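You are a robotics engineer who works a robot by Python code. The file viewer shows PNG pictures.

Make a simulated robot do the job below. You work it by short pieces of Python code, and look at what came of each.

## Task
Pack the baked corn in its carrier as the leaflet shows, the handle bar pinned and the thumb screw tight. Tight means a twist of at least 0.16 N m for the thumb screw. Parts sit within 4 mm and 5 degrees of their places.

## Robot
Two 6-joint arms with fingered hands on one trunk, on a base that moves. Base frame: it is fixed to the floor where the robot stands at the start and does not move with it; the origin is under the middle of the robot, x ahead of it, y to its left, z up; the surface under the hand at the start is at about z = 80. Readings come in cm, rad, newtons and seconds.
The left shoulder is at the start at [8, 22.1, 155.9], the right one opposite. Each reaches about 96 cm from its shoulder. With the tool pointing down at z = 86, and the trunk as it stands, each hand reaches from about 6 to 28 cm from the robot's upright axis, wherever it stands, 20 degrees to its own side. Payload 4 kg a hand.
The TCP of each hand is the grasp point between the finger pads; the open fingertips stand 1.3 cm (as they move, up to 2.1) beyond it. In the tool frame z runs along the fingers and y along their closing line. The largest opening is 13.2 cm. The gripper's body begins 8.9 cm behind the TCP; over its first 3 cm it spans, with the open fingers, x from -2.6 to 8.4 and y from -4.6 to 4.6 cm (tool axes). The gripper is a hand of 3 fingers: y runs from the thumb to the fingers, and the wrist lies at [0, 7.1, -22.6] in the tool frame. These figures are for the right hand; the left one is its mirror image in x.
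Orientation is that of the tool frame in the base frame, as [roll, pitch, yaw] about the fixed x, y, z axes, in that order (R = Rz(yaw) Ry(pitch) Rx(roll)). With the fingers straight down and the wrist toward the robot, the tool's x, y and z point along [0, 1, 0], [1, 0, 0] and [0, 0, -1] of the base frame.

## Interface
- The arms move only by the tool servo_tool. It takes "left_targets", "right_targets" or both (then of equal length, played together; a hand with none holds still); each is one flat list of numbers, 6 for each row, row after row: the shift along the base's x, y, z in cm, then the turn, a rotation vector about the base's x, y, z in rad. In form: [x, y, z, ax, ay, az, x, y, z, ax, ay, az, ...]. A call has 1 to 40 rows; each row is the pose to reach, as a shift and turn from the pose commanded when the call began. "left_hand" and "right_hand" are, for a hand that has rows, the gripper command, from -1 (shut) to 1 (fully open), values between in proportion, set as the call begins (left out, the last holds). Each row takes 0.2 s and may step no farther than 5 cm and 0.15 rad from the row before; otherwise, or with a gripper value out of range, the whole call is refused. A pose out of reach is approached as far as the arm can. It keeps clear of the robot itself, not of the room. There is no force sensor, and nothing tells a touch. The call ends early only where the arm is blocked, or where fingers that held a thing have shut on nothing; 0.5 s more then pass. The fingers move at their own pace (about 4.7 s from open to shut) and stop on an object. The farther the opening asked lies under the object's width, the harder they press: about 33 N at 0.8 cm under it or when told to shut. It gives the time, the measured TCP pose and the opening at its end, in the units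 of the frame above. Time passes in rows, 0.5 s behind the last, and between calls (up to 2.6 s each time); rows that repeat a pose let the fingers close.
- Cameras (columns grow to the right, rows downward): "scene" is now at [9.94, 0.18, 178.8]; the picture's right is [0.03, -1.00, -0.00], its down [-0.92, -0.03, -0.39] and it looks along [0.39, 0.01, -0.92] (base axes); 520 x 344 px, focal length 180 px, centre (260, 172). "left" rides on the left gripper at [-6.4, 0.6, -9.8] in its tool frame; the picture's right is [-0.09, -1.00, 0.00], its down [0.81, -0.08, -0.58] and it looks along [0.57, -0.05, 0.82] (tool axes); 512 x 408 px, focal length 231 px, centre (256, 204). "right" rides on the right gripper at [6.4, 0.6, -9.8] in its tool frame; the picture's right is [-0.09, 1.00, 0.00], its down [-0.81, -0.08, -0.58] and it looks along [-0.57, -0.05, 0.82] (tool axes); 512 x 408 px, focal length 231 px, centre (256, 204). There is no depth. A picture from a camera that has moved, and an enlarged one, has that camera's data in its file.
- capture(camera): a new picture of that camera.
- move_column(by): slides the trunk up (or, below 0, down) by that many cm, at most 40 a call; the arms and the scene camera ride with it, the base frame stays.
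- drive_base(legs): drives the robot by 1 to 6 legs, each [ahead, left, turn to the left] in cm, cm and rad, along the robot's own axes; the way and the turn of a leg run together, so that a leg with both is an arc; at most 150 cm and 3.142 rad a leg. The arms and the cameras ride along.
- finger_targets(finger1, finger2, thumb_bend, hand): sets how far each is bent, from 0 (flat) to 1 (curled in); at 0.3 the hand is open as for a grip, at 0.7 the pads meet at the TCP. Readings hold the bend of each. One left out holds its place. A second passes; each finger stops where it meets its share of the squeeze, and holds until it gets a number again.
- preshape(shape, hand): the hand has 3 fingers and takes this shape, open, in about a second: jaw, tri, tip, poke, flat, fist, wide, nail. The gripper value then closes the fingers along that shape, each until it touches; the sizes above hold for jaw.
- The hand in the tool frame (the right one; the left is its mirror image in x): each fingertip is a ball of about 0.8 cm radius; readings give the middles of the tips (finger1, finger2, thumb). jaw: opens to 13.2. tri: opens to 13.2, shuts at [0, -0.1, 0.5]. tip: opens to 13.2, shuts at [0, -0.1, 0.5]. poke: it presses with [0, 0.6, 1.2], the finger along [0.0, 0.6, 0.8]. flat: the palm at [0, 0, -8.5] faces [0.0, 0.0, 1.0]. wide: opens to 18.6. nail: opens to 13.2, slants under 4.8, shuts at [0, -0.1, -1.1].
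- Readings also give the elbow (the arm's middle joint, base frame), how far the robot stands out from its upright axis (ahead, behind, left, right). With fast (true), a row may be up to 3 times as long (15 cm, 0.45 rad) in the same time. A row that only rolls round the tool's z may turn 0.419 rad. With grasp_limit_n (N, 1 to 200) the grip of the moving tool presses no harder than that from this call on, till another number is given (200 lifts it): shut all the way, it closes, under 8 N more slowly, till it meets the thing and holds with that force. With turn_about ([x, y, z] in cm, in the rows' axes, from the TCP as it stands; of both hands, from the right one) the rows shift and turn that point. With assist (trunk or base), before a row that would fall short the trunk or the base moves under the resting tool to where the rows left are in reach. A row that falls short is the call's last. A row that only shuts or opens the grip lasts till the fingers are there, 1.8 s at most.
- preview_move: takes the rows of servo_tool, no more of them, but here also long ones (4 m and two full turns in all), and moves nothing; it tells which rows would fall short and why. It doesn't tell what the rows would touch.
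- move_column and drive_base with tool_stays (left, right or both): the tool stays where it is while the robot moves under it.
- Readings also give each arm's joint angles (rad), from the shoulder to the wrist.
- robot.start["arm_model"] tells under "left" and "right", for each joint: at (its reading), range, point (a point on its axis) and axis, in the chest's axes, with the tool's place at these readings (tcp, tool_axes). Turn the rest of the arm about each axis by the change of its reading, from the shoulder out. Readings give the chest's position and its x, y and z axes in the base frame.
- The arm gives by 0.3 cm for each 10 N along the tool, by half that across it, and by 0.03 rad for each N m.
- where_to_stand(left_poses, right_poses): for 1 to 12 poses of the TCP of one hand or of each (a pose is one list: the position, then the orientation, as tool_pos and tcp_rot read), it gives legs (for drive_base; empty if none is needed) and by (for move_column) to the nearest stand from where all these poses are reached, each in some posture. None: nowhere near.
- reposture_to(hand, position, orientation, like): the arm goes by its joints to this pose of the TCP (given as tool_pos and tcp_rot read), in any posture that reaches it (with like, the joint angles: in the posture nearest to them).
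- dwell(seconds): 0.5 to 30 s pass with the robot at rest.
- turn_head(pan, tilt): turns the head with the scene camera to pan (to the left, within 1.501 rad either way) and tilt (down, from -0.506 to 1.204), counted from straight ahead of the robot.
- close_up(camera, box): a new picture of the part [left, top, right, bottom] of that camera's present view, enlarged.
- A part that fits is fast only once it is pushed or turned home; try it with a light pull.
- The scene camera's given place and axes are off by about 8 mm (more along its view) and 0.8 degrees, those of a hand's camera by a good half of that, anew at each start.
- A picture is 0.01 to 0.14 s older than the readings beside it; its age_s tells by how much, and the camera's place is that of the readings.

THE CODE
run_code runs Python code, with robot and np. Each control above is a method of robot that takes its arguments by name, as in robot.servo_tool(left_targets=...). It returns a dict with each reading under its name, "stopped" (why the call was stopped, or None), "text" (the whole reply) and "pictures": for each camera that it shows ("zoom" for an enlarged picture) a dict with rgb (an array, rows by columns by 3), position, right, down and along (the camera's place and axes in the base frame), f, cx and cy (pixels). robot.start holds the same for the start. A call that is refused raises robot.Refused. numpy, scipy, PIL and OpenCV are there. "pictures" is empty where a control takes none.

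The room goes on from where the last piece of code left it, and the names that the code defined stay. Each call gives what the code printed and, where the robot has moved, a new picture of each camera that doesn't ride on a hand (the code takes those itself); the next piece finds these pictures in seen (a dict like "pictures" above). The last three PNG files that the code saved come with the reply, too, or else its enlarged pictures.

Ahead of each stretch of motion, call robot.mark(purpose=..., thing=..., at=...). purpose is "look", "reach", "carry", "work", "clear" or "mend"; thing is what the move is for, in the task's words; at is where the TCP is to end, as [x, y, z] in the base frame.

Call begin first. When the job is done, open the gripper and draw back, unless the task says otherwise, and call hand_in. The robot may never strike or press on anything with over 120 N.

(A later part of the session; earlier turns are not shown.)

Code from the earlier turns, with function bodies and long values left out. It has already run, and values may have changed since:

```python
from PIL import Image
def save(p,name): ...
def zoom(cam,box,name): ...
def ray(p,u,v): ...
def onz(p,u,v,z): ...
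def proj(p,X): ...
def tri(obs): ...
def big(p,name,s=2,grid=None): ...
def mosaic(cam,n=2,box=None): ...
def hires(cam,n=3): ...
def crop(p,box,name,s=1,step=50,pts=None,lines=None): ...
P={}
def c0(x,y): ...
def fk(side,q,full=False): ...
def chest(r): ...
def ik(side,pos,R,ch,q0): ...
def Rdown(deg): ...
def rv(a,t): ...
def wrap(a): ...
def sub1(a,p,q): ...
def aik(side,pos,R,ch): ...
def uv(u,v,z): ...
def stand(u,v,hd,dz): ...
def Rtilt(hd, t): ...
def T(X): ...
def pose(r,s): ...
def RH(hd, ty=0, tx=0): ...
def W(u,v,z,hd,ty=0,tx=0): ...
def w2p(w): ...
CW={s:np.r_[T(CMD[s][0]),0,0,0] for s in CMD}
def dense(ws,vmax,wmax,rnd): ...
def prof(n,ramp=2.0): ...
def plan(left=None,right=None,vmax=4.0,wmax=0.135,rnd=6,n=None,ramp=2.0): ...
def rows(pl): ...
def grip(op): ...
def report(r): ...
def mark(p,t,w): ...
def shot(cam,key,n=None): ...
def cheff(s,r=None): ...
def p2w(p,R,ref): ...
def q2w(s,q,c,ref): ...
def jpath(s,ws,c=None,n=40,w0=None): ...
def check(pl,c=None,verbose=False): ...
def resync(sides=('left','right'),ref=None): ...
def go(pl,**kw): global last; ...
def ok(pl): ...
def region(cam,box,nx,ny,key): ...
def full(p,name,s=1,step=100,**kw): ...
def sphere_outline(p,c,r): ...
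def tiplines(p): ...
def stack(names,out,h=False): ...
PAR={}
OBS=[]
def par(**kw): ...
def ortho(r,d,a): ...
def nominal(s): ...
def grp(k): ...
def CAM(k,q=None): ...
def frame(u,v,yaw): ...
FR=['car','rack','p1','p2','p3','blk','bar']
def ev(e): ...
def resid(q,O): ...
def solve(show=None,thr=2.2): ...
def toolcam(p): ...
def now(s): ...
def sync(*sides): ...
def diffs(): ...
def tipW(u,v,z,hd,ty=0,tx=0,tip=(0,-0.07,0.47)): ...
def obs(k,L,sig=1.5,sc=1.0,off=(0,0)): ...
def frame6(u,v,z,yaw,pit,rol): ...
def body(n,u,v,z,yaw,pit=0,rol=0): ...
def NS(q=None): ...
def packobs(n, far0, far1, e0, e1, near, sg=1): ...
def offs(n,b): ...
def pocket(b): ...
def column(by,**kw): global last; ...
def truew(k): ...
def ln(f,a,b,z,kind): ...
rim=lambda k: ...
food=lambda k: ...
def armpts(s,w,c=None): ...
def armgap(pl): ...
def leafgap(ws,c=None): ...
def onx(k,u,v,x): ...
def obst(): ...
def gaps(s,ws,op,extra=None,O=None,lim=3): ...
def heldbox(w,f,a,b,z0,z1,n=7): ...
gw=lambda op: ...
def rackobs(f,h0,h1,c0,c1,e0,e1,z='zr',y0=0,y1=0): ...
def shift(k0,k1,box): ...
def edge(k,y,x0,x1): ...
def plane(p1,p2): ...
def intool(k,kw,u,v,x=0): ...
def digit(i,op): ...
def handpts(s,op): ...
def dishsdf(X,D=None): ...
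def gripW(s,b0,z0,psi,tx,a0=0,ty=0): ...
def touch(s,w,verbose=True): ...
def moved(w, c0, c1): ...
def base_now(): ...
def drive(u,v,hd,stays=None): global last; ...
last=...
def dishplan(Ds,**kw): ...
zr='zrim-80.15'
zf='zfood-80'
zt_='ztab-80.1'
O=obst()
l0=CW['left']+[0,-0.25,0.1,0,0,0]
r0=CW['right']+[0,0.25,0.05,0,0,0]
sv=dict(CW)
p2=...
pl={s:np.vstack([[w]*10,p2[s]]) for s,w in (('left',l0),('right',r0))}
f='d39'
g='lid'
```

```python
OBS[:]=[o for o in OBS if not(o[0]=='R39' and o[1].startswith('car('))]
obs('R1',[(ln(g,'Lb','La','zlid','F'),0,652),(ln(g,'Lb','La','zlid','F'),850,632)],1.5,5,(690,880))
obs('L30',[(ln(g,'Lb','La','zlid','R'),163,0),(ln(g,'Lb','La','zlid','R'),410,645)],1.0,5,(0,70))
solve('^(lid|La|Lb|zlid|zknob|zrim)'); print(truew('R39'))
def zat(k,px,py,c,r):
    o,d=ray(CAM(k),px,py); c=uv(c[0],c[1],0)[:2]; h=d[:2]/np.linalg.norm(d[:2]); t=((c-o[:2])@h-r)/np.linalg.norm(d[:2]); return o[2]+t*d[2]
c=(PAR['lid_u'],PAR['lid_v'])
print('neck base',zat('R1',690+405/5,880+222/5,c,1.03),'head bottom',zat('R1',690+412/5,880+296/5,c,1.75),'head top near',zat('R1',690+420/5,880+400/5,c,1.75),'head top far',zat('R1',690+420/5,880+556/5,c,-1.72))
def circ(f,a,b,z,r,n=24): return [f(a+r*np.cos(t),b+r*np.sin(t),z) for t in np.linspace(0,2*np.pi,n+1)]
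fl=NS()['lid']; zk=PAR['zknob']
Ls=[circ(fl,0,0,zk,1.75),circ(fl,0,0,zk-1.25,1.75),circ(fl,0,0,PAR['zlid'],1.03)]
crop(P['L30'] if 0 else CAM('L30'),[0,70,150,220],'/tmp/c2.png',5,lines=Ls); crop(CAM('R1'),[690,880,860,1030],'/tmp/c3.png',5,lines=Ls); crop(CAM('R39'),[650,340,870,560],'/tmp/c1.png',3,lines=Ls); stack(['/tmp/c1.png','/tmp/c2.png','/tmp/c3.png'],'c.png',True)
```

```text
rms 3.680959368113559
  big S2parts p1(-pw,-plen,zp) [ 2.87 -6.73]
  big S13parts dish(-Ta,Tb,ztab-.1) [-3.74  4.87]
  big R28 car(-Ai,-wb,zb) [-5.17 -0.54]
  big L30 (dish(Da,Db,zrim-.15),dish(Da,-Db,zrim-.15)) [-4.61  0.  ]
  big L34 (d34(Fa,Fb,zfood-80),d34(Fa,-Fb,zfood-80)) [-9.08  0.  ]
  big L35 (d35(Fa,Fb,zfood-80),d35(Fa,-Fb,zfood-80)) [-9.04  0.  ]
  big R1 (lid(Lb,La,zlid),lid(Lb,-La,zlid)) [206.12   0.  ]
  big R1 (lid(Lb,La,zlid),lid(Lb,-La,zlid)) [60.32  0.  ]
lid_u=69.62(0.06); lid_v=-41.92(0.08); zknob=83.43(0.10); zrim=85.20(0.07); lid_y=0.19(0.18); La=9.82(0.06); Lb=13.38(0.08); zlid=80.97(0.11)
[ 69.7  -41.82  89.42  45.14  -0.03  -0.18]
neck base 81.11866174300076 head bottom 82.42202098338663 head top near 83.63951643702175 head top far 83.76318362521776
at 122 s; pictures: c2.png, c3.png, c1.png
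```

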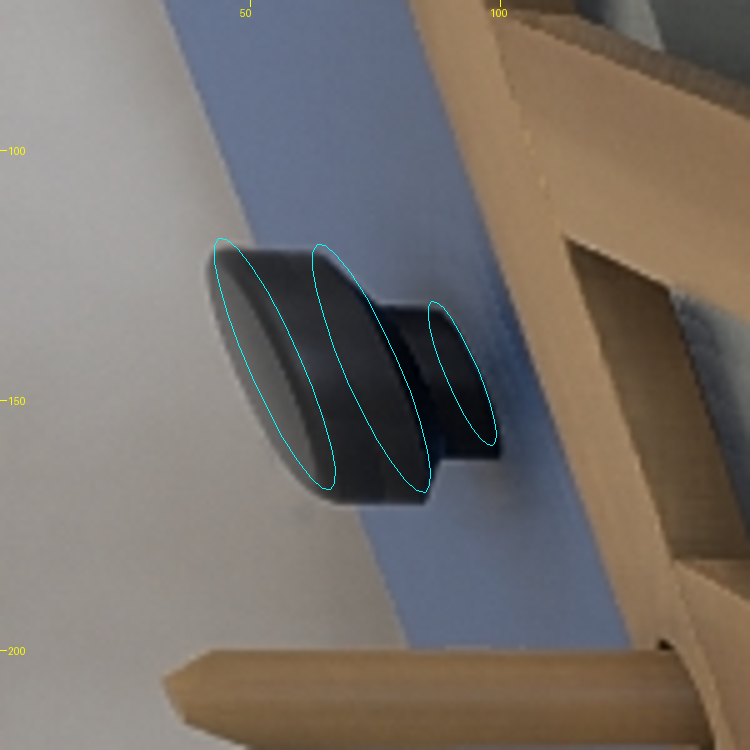

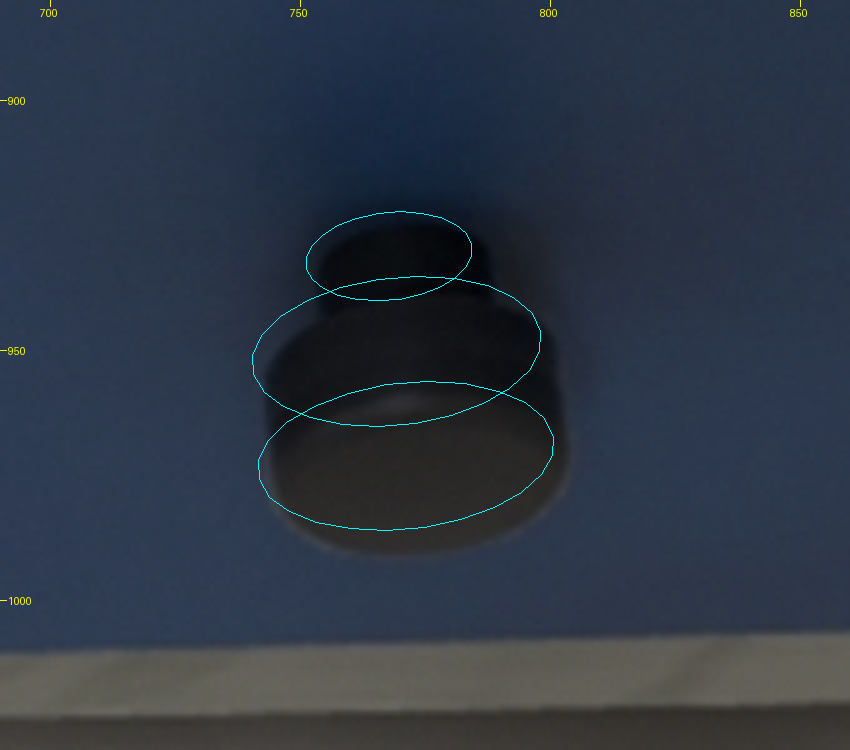

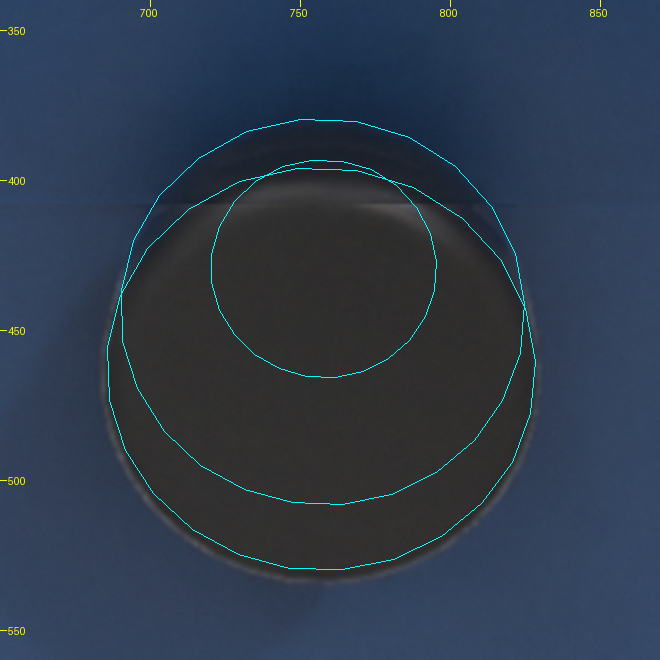

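```python
OBS[:]=[o for o in OBS if not(o[0]=='R1' and 'lid(Lb' in o[1])]
print([(o[0],o[1],o[3]) for o in OBS if 'knob' in o[1]], T(P['R1']['position']))
obs('R1',[(ln(g,'Lb','La','zlid','R'),0,652),(ln(g,'Lb','La','zlid','R'),850,632),('lid(0,0,zknob)',419,478)],1.5,5,(690,880))
solve('^(lid|La|Lb|zlid|zknob|zrim)',3.2); print(truew('R39'))
c=(PAR['lid_u'],PAR['lid_v'])
print('neck base',zat('R1',690+405/5,880+222/5,c,1.03),'head bottom',zat('R1',690+412/5,880+296/5,c,1.75),'head top near',zat('R1',690+420/5,880+400/5,c,1.75),'head top far',zat('R1',690+420/5,880+556/5,c,-1.72))
print({k:v for k,v in last.items() if 'tip' in k})
```

```text
[('S2', 'uv(lid_u,lid_v,zknob)', array([1449.23,  665.38])), ('S1', 'uv(lid_u,lid_v,zknob)', array([1450.77,  666.15])), ('R0', 'uv(lid_u,lid_v,zknob)', array([765., 999.])), ('R1', 'uv(lid_u,lid_v,zknob)', array([774., 972.])), ('R5', 'uv(lid_u,lid_v,zknob)', array([211., 613.])), ('L30', 'uv(lid_u,lid_v,zknob)', array([ 51., 146.])), ('R39', 'lid(0,0,zknob)', array([757., 465.]))] [ 62.24  -1.93 103.3 ]
rms 0.5500068558177651
lid_u=69.66(0.06); lid_v=-41.93(0.08); zknob=83.42(0.09); zrim=85.19(0.07); lid_y=0.50(0.17); La=9.85(0.06); Lb=13.44(0.07); zlid=80.99(0.10)
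[ 69.72 -41.82  89.49  45.25   0.01  -0.19]
neck base 80.97469097029844 head bottom 82.28416140856793 head top near 83.50452341488031 head top far 83.6149190376027
{'left_fingertips': [[-1.18, 4.43, 0.41], [1.15, 4.36, 0.47], [-0.1, -4.53, 0.38]], 'right_fingertips': [[1.19, 4.4, 0.44], [-1.26, 4.36, 0.47], [0.02, -4.54, 0.31]]}
at 122 s; pictures: none, as the robot has not moved
```

```python
wg=np.array([69.53,-42.03,83.15,45,0,0])
pl=plan(right=[wg],vmax=2.2)
if ok(pl):
    mark('reach','lid',wg); r=go(pl,right_hand=grip(5.2))
    if not r['bad']:
        shot('right','R40')
        r=go({'right':[CW['right']]},right_hand=-1,grasp_limit_n=200)
        shot('right','R41'); print(r['right_fingertips'])
        stack_=np.hstack([P['R40']['rgb'][300:900,380:1180],P['R41']['rgb'][300:900,380:1180]]); Image.fromarray(stack_).save('a.png')
```

```text
right 5 rows; min margin 0.34 min reach 1.8 max dq 0.10 end q [ 0.34  0.66  0.    0.66 -0.68 -1.49 -1.27]
left uvz [63.29 17.8  96.18] err [-0.21 -0.2   0.18] rot err(mrad) [6.6 3.1 1.3] open 7.15 [0.48, 0.48, 0.48]
right uvz [ 69.55 -42.26  82.99] err [ 0.02 -0.23 -0.16] rot err(mrad) [-4.5  1.4  5.8] open 5.08 [0.54, 0.54, 0.55]
t 123.9 stopped None chest [11.25, 2.76, 145.42]
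   right joints allow a turn about the tool's z of : [0.175, -1.396]
left uvz [63.32 17.77 96.17] err [-0.18 -0.23  0.17] rot err(mrad) [6.6 3.1 1.3] open 7.15 [0.48, 0.48, 0.48]
right uvz [ 69.54 -42.25  83.02] err [ 0.01 -0.22 -0.13] rot err(mrad) [-0.1 -1.1  5.8] open 2.88 [0.63, 0.61, 0.62]
t 126.7 stopped None chest [11.28, 2.71, 145.42]
   right joints allow a turn about the tool's z of : [0.175, -1.396]
[[1.24, 2.0, 0.49], [-1.24, 2.27, 0.49], [0.04, -2.1, 0.25]]
at 127 s; pictures: scene, a.png
```

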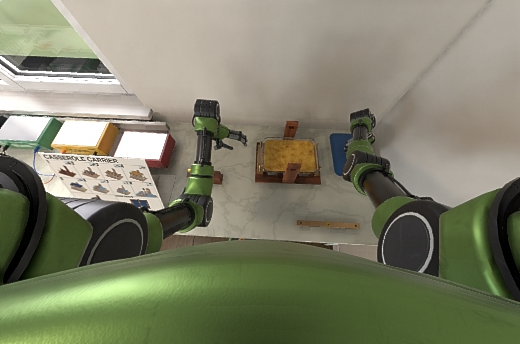

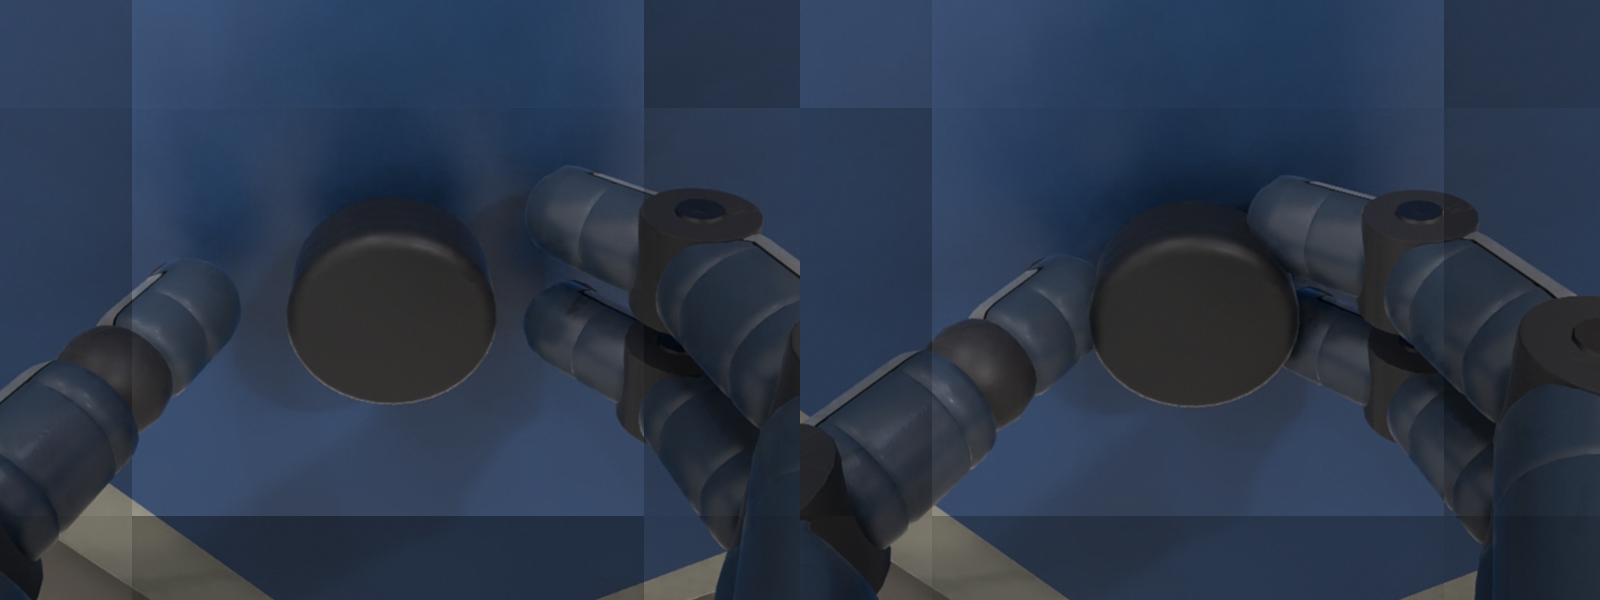

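```python
w0=CW['right'].copy()
pl=plan(right=[w0+[-0.3,0.5,5,0,0,0]],vmax=2.0)
if ok(pl):
    mark('carry','lid',[63.1,-7.35,92.2]); r=go(pl); print(r['right_fingertips'])
    shot('right','R42')
    Image.fromarray(np.hstack([P['R41']['rgb'],P['R42']['rgb']])).resize((2048,816)).save('a.png')
```

```text
right 5 rows; min margin 0.35 min reach 2.1 max dq 0.09 end q [ 0.34  0.58  0.    0.95 -0.69 -1.66 -1.4 ]
left uvz [63.31 17.78 96.17] err [-0.19 -0.22  0.17] rot err(mrad) [6.6 3.1 1.3] open 7.15 [0.48, 0.48, 0.48]
right uvz [ 69.33 -41.69  88.15] err [ 0.1  -0.16  0.  ] rot err(mrad) [-3.2 -0.4  3.8] open 2.88 [0.63, 0.61, 0.62]
t 128.2 stopped None chest [11.29, 2.71, 145.42]
   right joints allow a turn about the tool's z of : [0.873, -1.396]
[[1.24, 2.0, 0.49], [-1.24, 2.27, 0.49], [0.04, -2.1, 0.25]]
at 128 s; pictures: scene
```

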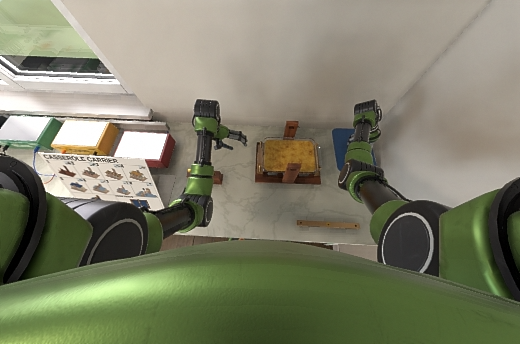

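```python
Image.fromarray(np.hstack([P['R41']['rgb'],P['R42']['rgb']])).resize((1536,612)).save('b.png')
HL=heldbox(wg,NS()['lid'],13.5,10,80,81)
O['dish']=((63.1,-7.35,0.5),[-10,10],[-13.5,13.5],[84.5,89.8]); O.pop('lid',0); O.pop('knob',0)
wp=np.array([63.1+0.1,-7.35-0.13,104.6,135,0,0])
pl=plan(right=[np.array([68.3,-38.5,97,52,0,0]),np.array([67,-30,104.3,76,0,0]),np.array([65.3,-20,104.8,103,0,0]),wp],vmax=2.6,wmax=0.1)
gaps('right',pl['right'],3,extra=HL,O=O,lim=4); check(pl,verbose=True); print(ok(pl))
```

```text
right gaps {'wall': (3.12, 8, [-16.8, -1.6, 3.2]), 'up_far': (0.96, 20, [-9.0, -6.2, 3.2]), 'up_near': (0.98, 21, [5.0, 8.8, 3.2])}
right 21 rows; min margin 0.13 min reach 5.3 max dq 0.11 end q [-0.31  0.21  0.    2.02 -0.5  -1.7  -2.51]
    [ 69.17 -41.33  88.73  45.46   0.     0.  ] [ 0.34  0.57  0.    0.98 -0.69 -1.67 -1.42] 5.3
    [ 68.99 -40.73  90.48  46.84   0.     0.  ] [ 0.33  0.55  0.    1.08 -0.69 -1.72 -1.47] 6.6
    [ 68.74 -39.93  92.81  48.7    0.     0.  ] [ 0.31  0.52  0.    1.19 -0.7  -1.77 -1.54] 8.4
    [ 68.48 -38.92  95.05  51.21   0.     0.  ] [ 0.3   0.5   0.    1.29 -0.72 -1.81 -1.62] 10.2
    [ 68.21 -37.59  97.12  54.74   0.     0.  ] [ 0.27  0.48  0.    1.39 -0.73 -1.84 -1.7 ] 12.0
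    [ 67.93 -36.    98.99  59.1    0.     0.  ] [ 0.25  0.45  0.    1.48 -0.73 -1.86 -1.78] 13.9
    [ 67.64 -34.21 100.68  64.11   0.     0.  ] [ 0.21  0.43  0.    1.56 -0.74 -1.88 -1.87] 15.8
    [ 67.34 -32.28 102.13  69.53   0.     0.  ] [ 0.18  0.41  0.    1.64 -0.74 -1.88 -1.95] 17.6
    [ 67.03 -30.32 103.23  74.99   0.     0.  ] [ 0.14  0.39  0.    1.71 -0.73 -1.88 -2.02] 19.2
    [ 66.71 -28.33 103.98  80.44   0.     0.  ] [ 0.11  0.37  0.    1.76 -0.72 -1.88 -2.08] 20.6
    [ 66.37 -26.33 104.42  85.9    0.     0.  ] [ 0.07  0.35  0.    1.81 -0.71 -1.86 -2.14] 21.8
    [ 66.03 -24.31 104.58  91.35   0.     0.  ] [ 0.03  0.32  0.    1.85 -0.69 -1.85 -2.19] 22.9
    [ 65.69 -22.27 104.66  96.81   0.     0.  ] [-0.01  0.3   0.    1.89 -0.67 -1.83 -2.23] 23.8
    [ 65.34 -20.2  104.71 102.27   0.     0.  ] [-0.05  0.28  0.    1.92 -0.65 -1.81 -2.28] 24.7
    [ 64.99 -18.12 104.73 107.72   0.     0.  ] [-0.1   0.26  0.    1.95 -0.63 -1.79 -2.32] 25.4
    [ 64.63 -16.01 104.73 113.18   0.     0.  ] [-0.14  0.25  0.    1.97 -0.6  -1.77 -2.36] 26.1
    [ 64.27 -13.88 104.7  118.63   0.     0.  ] [-0.18  0.23  0.    1.99 -0.58 -1.75 -2.4 ] 26.6
    [ 63.92 -11.75 104.67 124.09   0.     0.  ] [-0.22  0.22  0.    2.   -0.55 -1.74 -2.43] 27.0
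    [ 63.56  -9.61 104.63 129.54   0.     0.  ] [-0.27  0.21  0.    2.02 -0.53 -1.72 -2.47] 27.3
    [ 63.29  -8.01 104.61 133.64   0.     0.  ] [-0.3   0.21  0.    2.02 -0.51 -1.7  -2.5 ] 27.5
    [ 63.2   -7.48 104.6  135.     0.     0.  ] [-0.31  0.21  0.    2.02 -0.5  -1.7  -2.51] 27.5
right 21 rows; min margin 0.13 min reach 5.3 max dq 0.11 end q [-0.31  0.21  0.    2.02 -0.5  -1.7  -2.51]
True
at 128 s; pictures: scene, b.png
```

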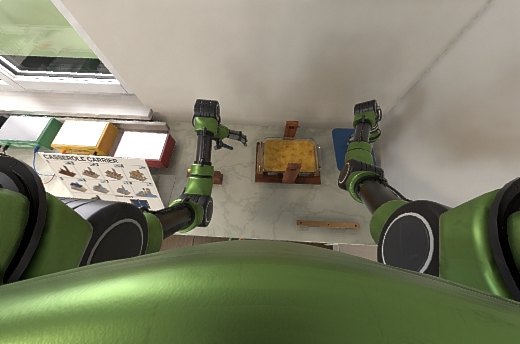

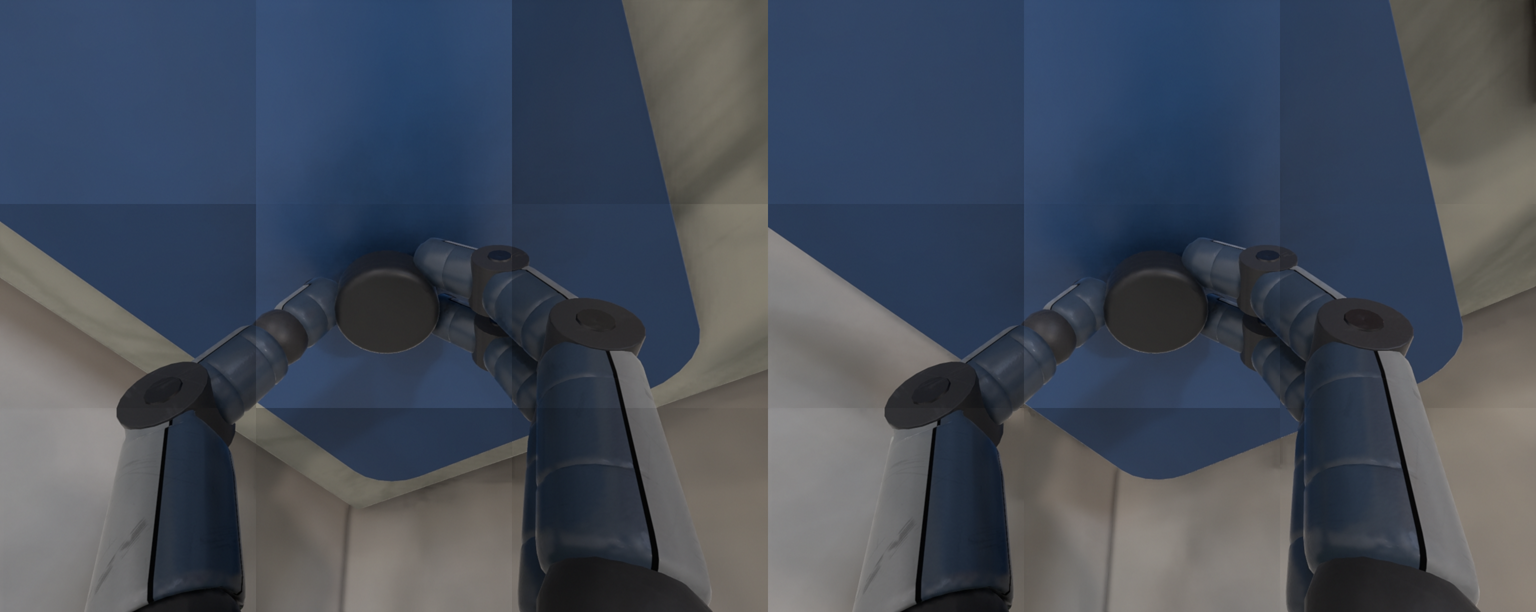

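```python
wp=np.array([63.1+0.1,-7.35-0.13,105.0,135,0,0])
pl=plan(right=[np.array([68.3,-38.5,97,52,0,0]),np.array([67,-30,105,76,0,0]),np.array([65.3,-20,105.8,103,0,0]),wp],vmax=2.6,wmax=0.1)
if ok(pl):
    r=go(pl); print(r['right_fingertips'])
    shot('right','R43'); shot('left','L43'); region('scene',[240,96,36],3,4,'S43car')
    Image.fromarray(P['L43']['rgb']).save('a.png'); Image.fromarray(P['R43']['rgb']).save('b.png'); Image.fromarray(P['S43car']['rgb']).save('c.png')
```

```text
right 21 rows; min margin 0.11 min reach 5.3 max dq 0.11 end q [-0.31  0.21  0.    2.03 -0.5  -1.71 -2.52]
left uvz [63.33 17.82 96.2 ] err [-0.17 -0.18  0.2 ] rot err(mrad) [6.6 3.1 1.3] open 7.15 [0.48, 0.48, 0.48]
right uvz [ 63.38  -7.42 104.93] err [ 0.18  0.06 -0.07] rot err(mrad) [-3.4  0.1 -1.8] open 2.88 [0.63, 0.61, 0.62]
t 133.6 stopped None chest [11.3, 2.88, 145.38]
   right joints allow a turn about the tool's z of : [0.524, -0.524]
[[1.24, 2.0, 0.49], [-1.24, 2.27, 0.49], [0.04, -2.1, 0.25]]
at 134 s; pictures: scene, a.png, b.png, c.png
```

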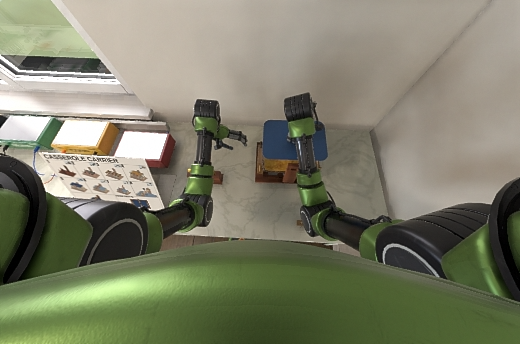

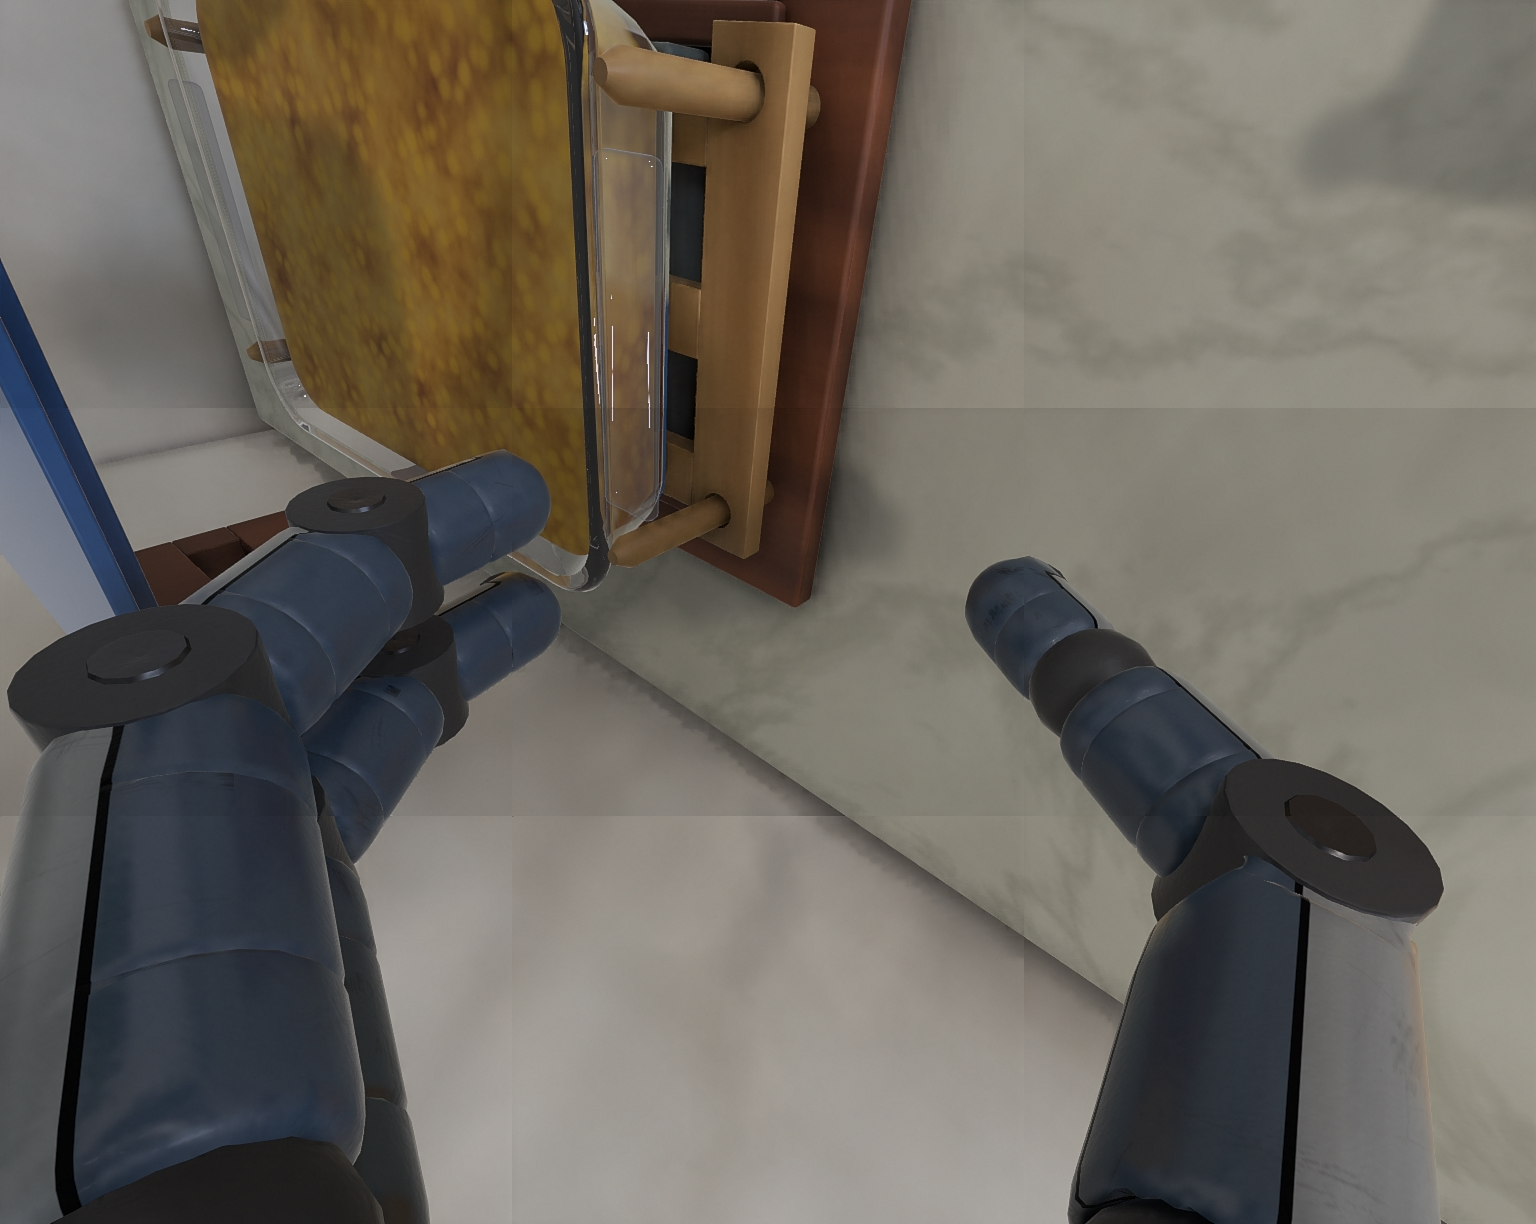

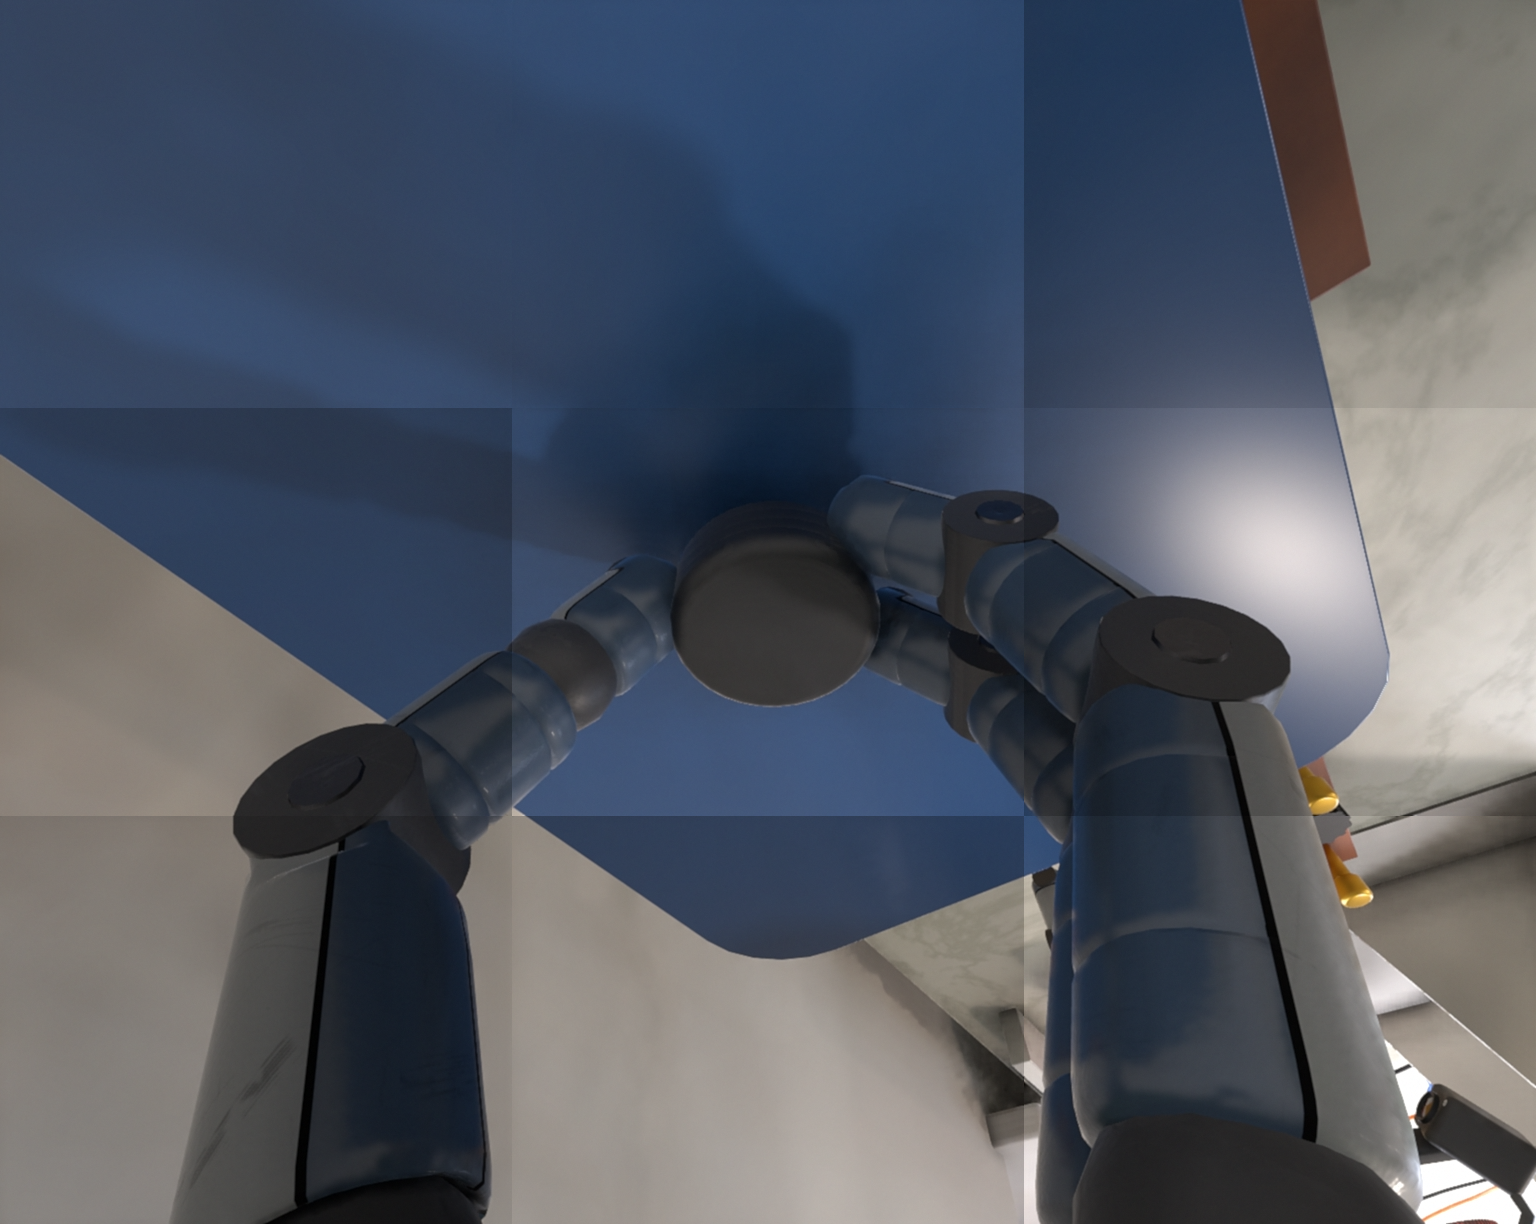

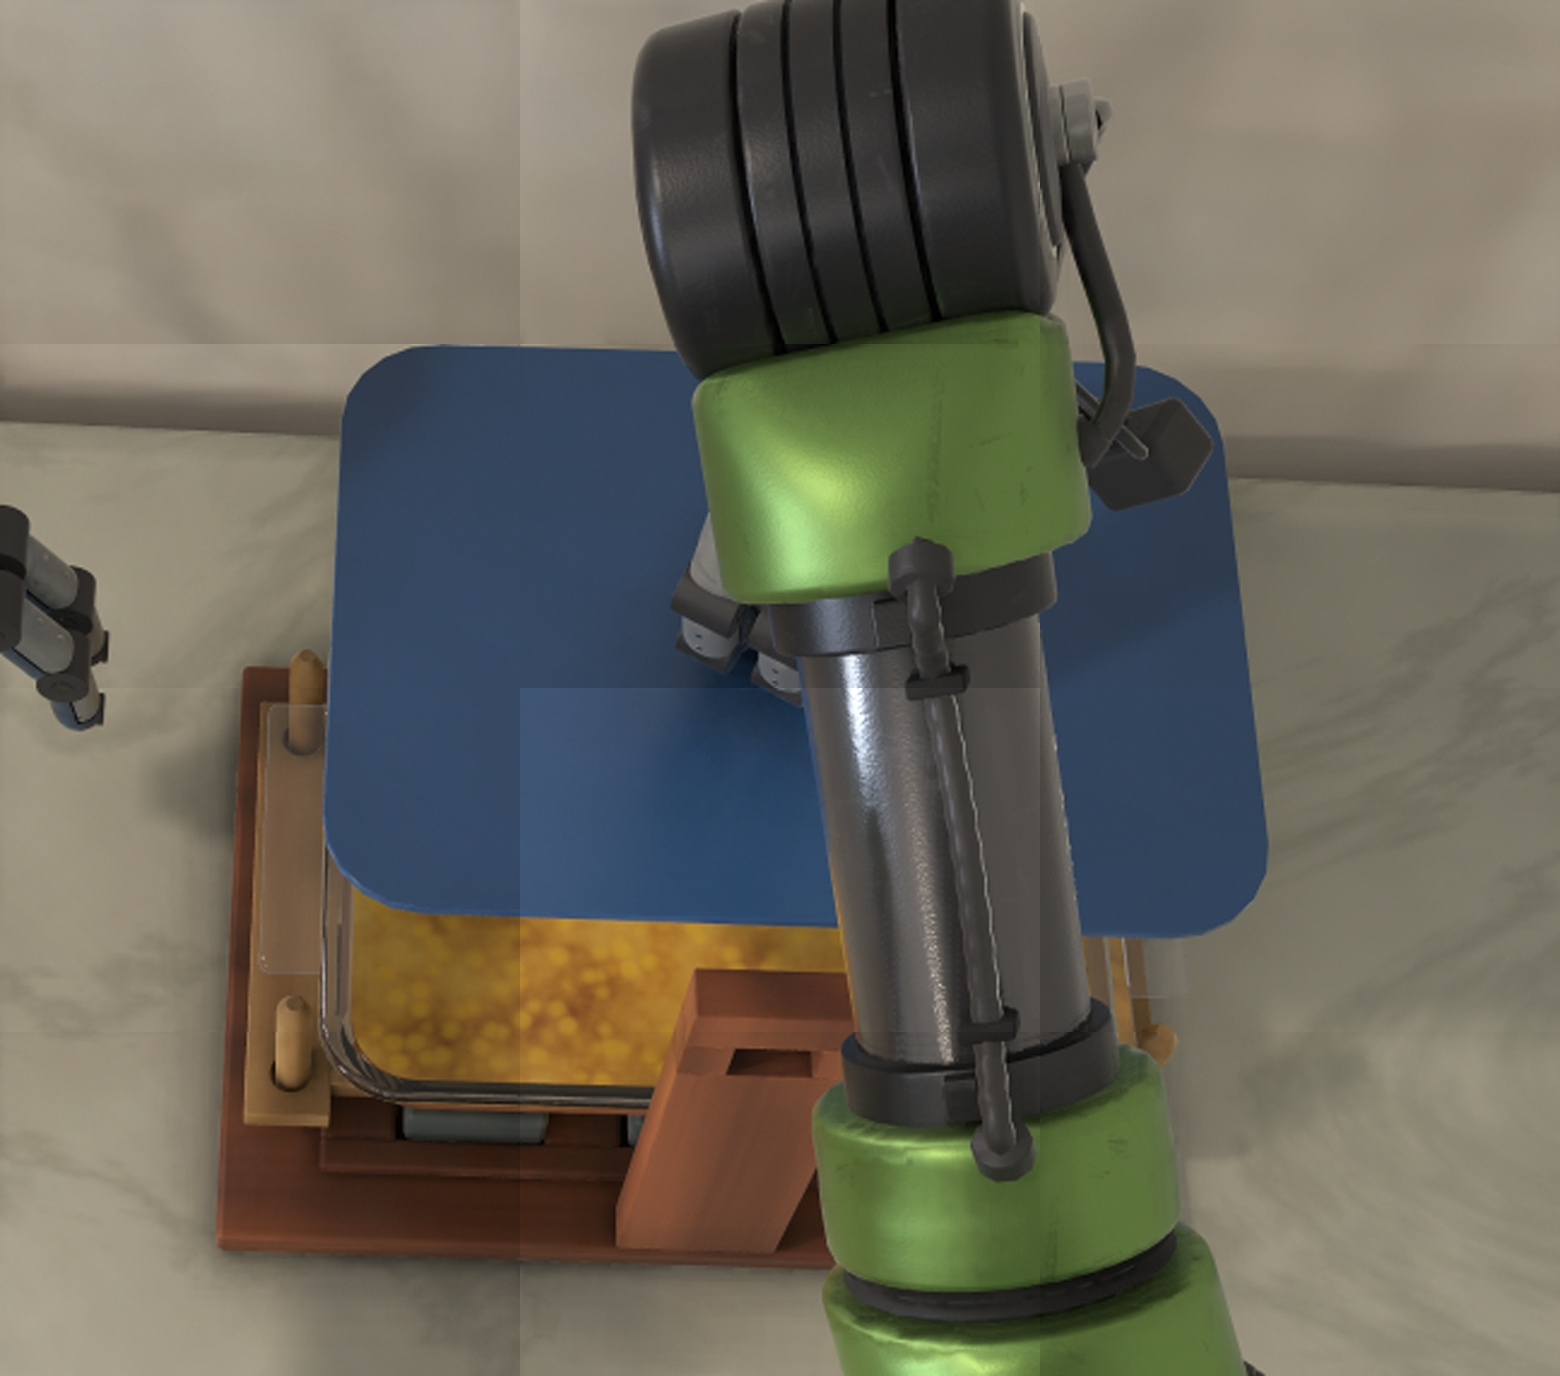

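```python
body('l43',63.1,-7.35,102.85,0.5); f='l43'
obs('R43',[(ln(f,'La','Lb',0,'F'),0,455),(ln(f,'La','Lb',0,'F'),380,717),(ln(f,'La','Lb',0,'F'),695,932),(ln(f,'La','Lb',0,'L'),862,939),(ln(f,'La','Lb',0,'L'),1030,874),(ln(f,'La','Lb',0,'N'),1241,0),(ln(f,'La','Lb',0,'N'),1386,635),('l43(0,0,zknob-zlid)',775,624,4),('car(-A,wb,zu)',1371,264),('(car(-A,wb,zu),car(-A,-wb,zu))',1318,0)],2)
obs('S43car',[(ln(f,'La','Lb',0,'F'),450,344),(ln(f,'La','Lb',0,'F'),670,351),(ln(f,'La','Lb',0,'F'),1100,364),(ln(f,'La','Lb',0,'L'),341,430),(ln(f,'La','Lb',0,'L'),324,810),(ln(f,'La','Lb',0,'R'),1228,480),(ln(f,'La','Lb',0,'R'),1268,830),(ln(f,'La','Lb',-0.4,'N'),440,914),(ln(f,'La','Lb',-0.4,'N'),1160,937),
 ('car(-da,db,zd)',292,1003),('car(da,db,zd)',306,655.5),('car(-Ai,wb,zu)',693,968),('car(A,B,zb)',243,666)],1.5)
obs('L43',[('car(-da,db,zd)',600,73),('car(da,db,zd)',612,557),('car(A,B,zb)',795,607),('k28(-ra,rb,0)',794,23),('k28(ra,rb,0)',743,558),('car(da,-db,zd)',249,350),('car(Ai,-wb,s1)',174,542),(ln(f,'La','Lb',0,'L'),0,390),(ln(f,'La','Lb',0,'L'),114,614),(ln(f,'La','Lb',0,'F'),0,552,4),(ln(f,'La','Lb',0,'F'),62,630,4)],2)
solve('^(l43|La|Lb|zlid|zknob|car)',3); print(truew('R43'))
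```

```text
rms 0.5463524585212971
  big L34 (d34(Fa,Fb,zfood-80),d34(Fa,-Fb,zfood-80)) [-9.14  0.  ]
  big L35 (d35(Fa,Fb,zfood-80),d35(Fa,-Fb,zfood-80)) [-9.1  0. ]
car_u=63.11(0.02); car_v=-7.34(0.02); car_y=0.45(0.04); zknob=83.43(0.08); La=9.84(0.03); Lb=13.47(0.03); zlid=80.98(0.08); l43_u=63.22(0.04); l43_v=-7.30(0.04); l43_z=102.82(0.07); l43_y=-0.26(0.12); l43_p=-0.77(0.20); l43_r=-1.12(0.14)
[ 63.33  -7.42 104.84 134.82  -0.27  -0.12]
at 134 s; pictures: none, as the robot has not moved
```

```python
def carryto(s,f0,f1,w=None):
    w=CW[s] if w is None else w; p,R=w2p(w); dR=f1.R@f0.R.T
    return p2w(f1.o+dR@(p-f0.o),dR@R,w[3])
f0=NS()['l43']
ws=[carryto('right',f0,frame6(63.11,-7.33,102.0,0.5,0,0)),carryto('right',f0,frame6(63.1,-7.33,99,0.5,0,0)),carryto('right',f0,frame6(63.06,-7.33,91.4,0.5,0,0))]
print(ws)
pl=plan(right=ws,vmax=1.6,wmax=0.02,rnd=2)
print(np.round(pl['right'],2))
if ok(pl):
    r=go(pl); print(r['right_fingertips'])
    shot('right','R44'); shot('left','L44'); region('scene',[240,100,36],3,4,'S44car')
    Image.fromarray(P['L44']['rgb'][:700,:1000]).save('a.png'); Image.fromarray(P['R44']['rgb']).save('b.png'); Image.fromarray(P['S44car']['rgb']).save('c.png')
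```

```text
[array([ 63.12,  -7.55, 104.18, 135.76,   0.59,   1.22]), array([ 63.11,  -7.55, 101.18, 135.76,   0.59,   1.22]), array([ 63.07,  -7.55,  93.58, 135.76,   0.59,   1.22])]
[[ 63.19  -7.49 104.85 135.13   0.1    0.22]
 [ 63.14  -7.53 104.33 135.54   0.42   0.87]
 [ 63.11  -7.55 102.8  135.76   0.59   1.22]
 [ 63.11  -7.55 101.27 135.76   0.59   1.22]
 [ 63.1   -7.55  99.73 135.76   0.59   1.22]
 [ 63.09  -7.55  98.19 135.76   0.59   1.22]
 [ 63.08  -7.55  96.65 135.76   0.59   1.22]
 [ 63.08  -7.55  95.11 135.76   0.59   1.22]
 [ 63.07  -7.55  93.96 135.76   0.59   1.22]
 [ 63.07  -7.55  93.58 135.76   0.59   1.22]]
right 10 rows; min margin 0.31 min reach 22.1 max dq 0.04 end q [-0.29  0.09  0.    1.82 -0.47 -1.42 -2.38]
left uvz [63.33 17.82 96.2 ] err [-0.17 -0.18  0.2 ] rot err(mrad) [6.6 3.1 1.3] open 7.15 [0.48, 0.48, 0.48]
right uvz [63.18 -7.59 93.46] err [ 0.11 -0.04 -0.12] rot err(mrad) [ 4.3 -2.   4. ] open 2.88 [0.63, 0.61, 0.62]
t 136.1 stopped None chest [11.28, 2.88, 145.38]
   right joints allow a turn about the tool's z of : [1.047, -0.524]
[[1.24, 2.0, 0.49], [-1.24, 2.27, 0.49], [0.04, -2.1, 0.25]]
at 136 s; pictures: scene, a.png, b.png, c.png
```

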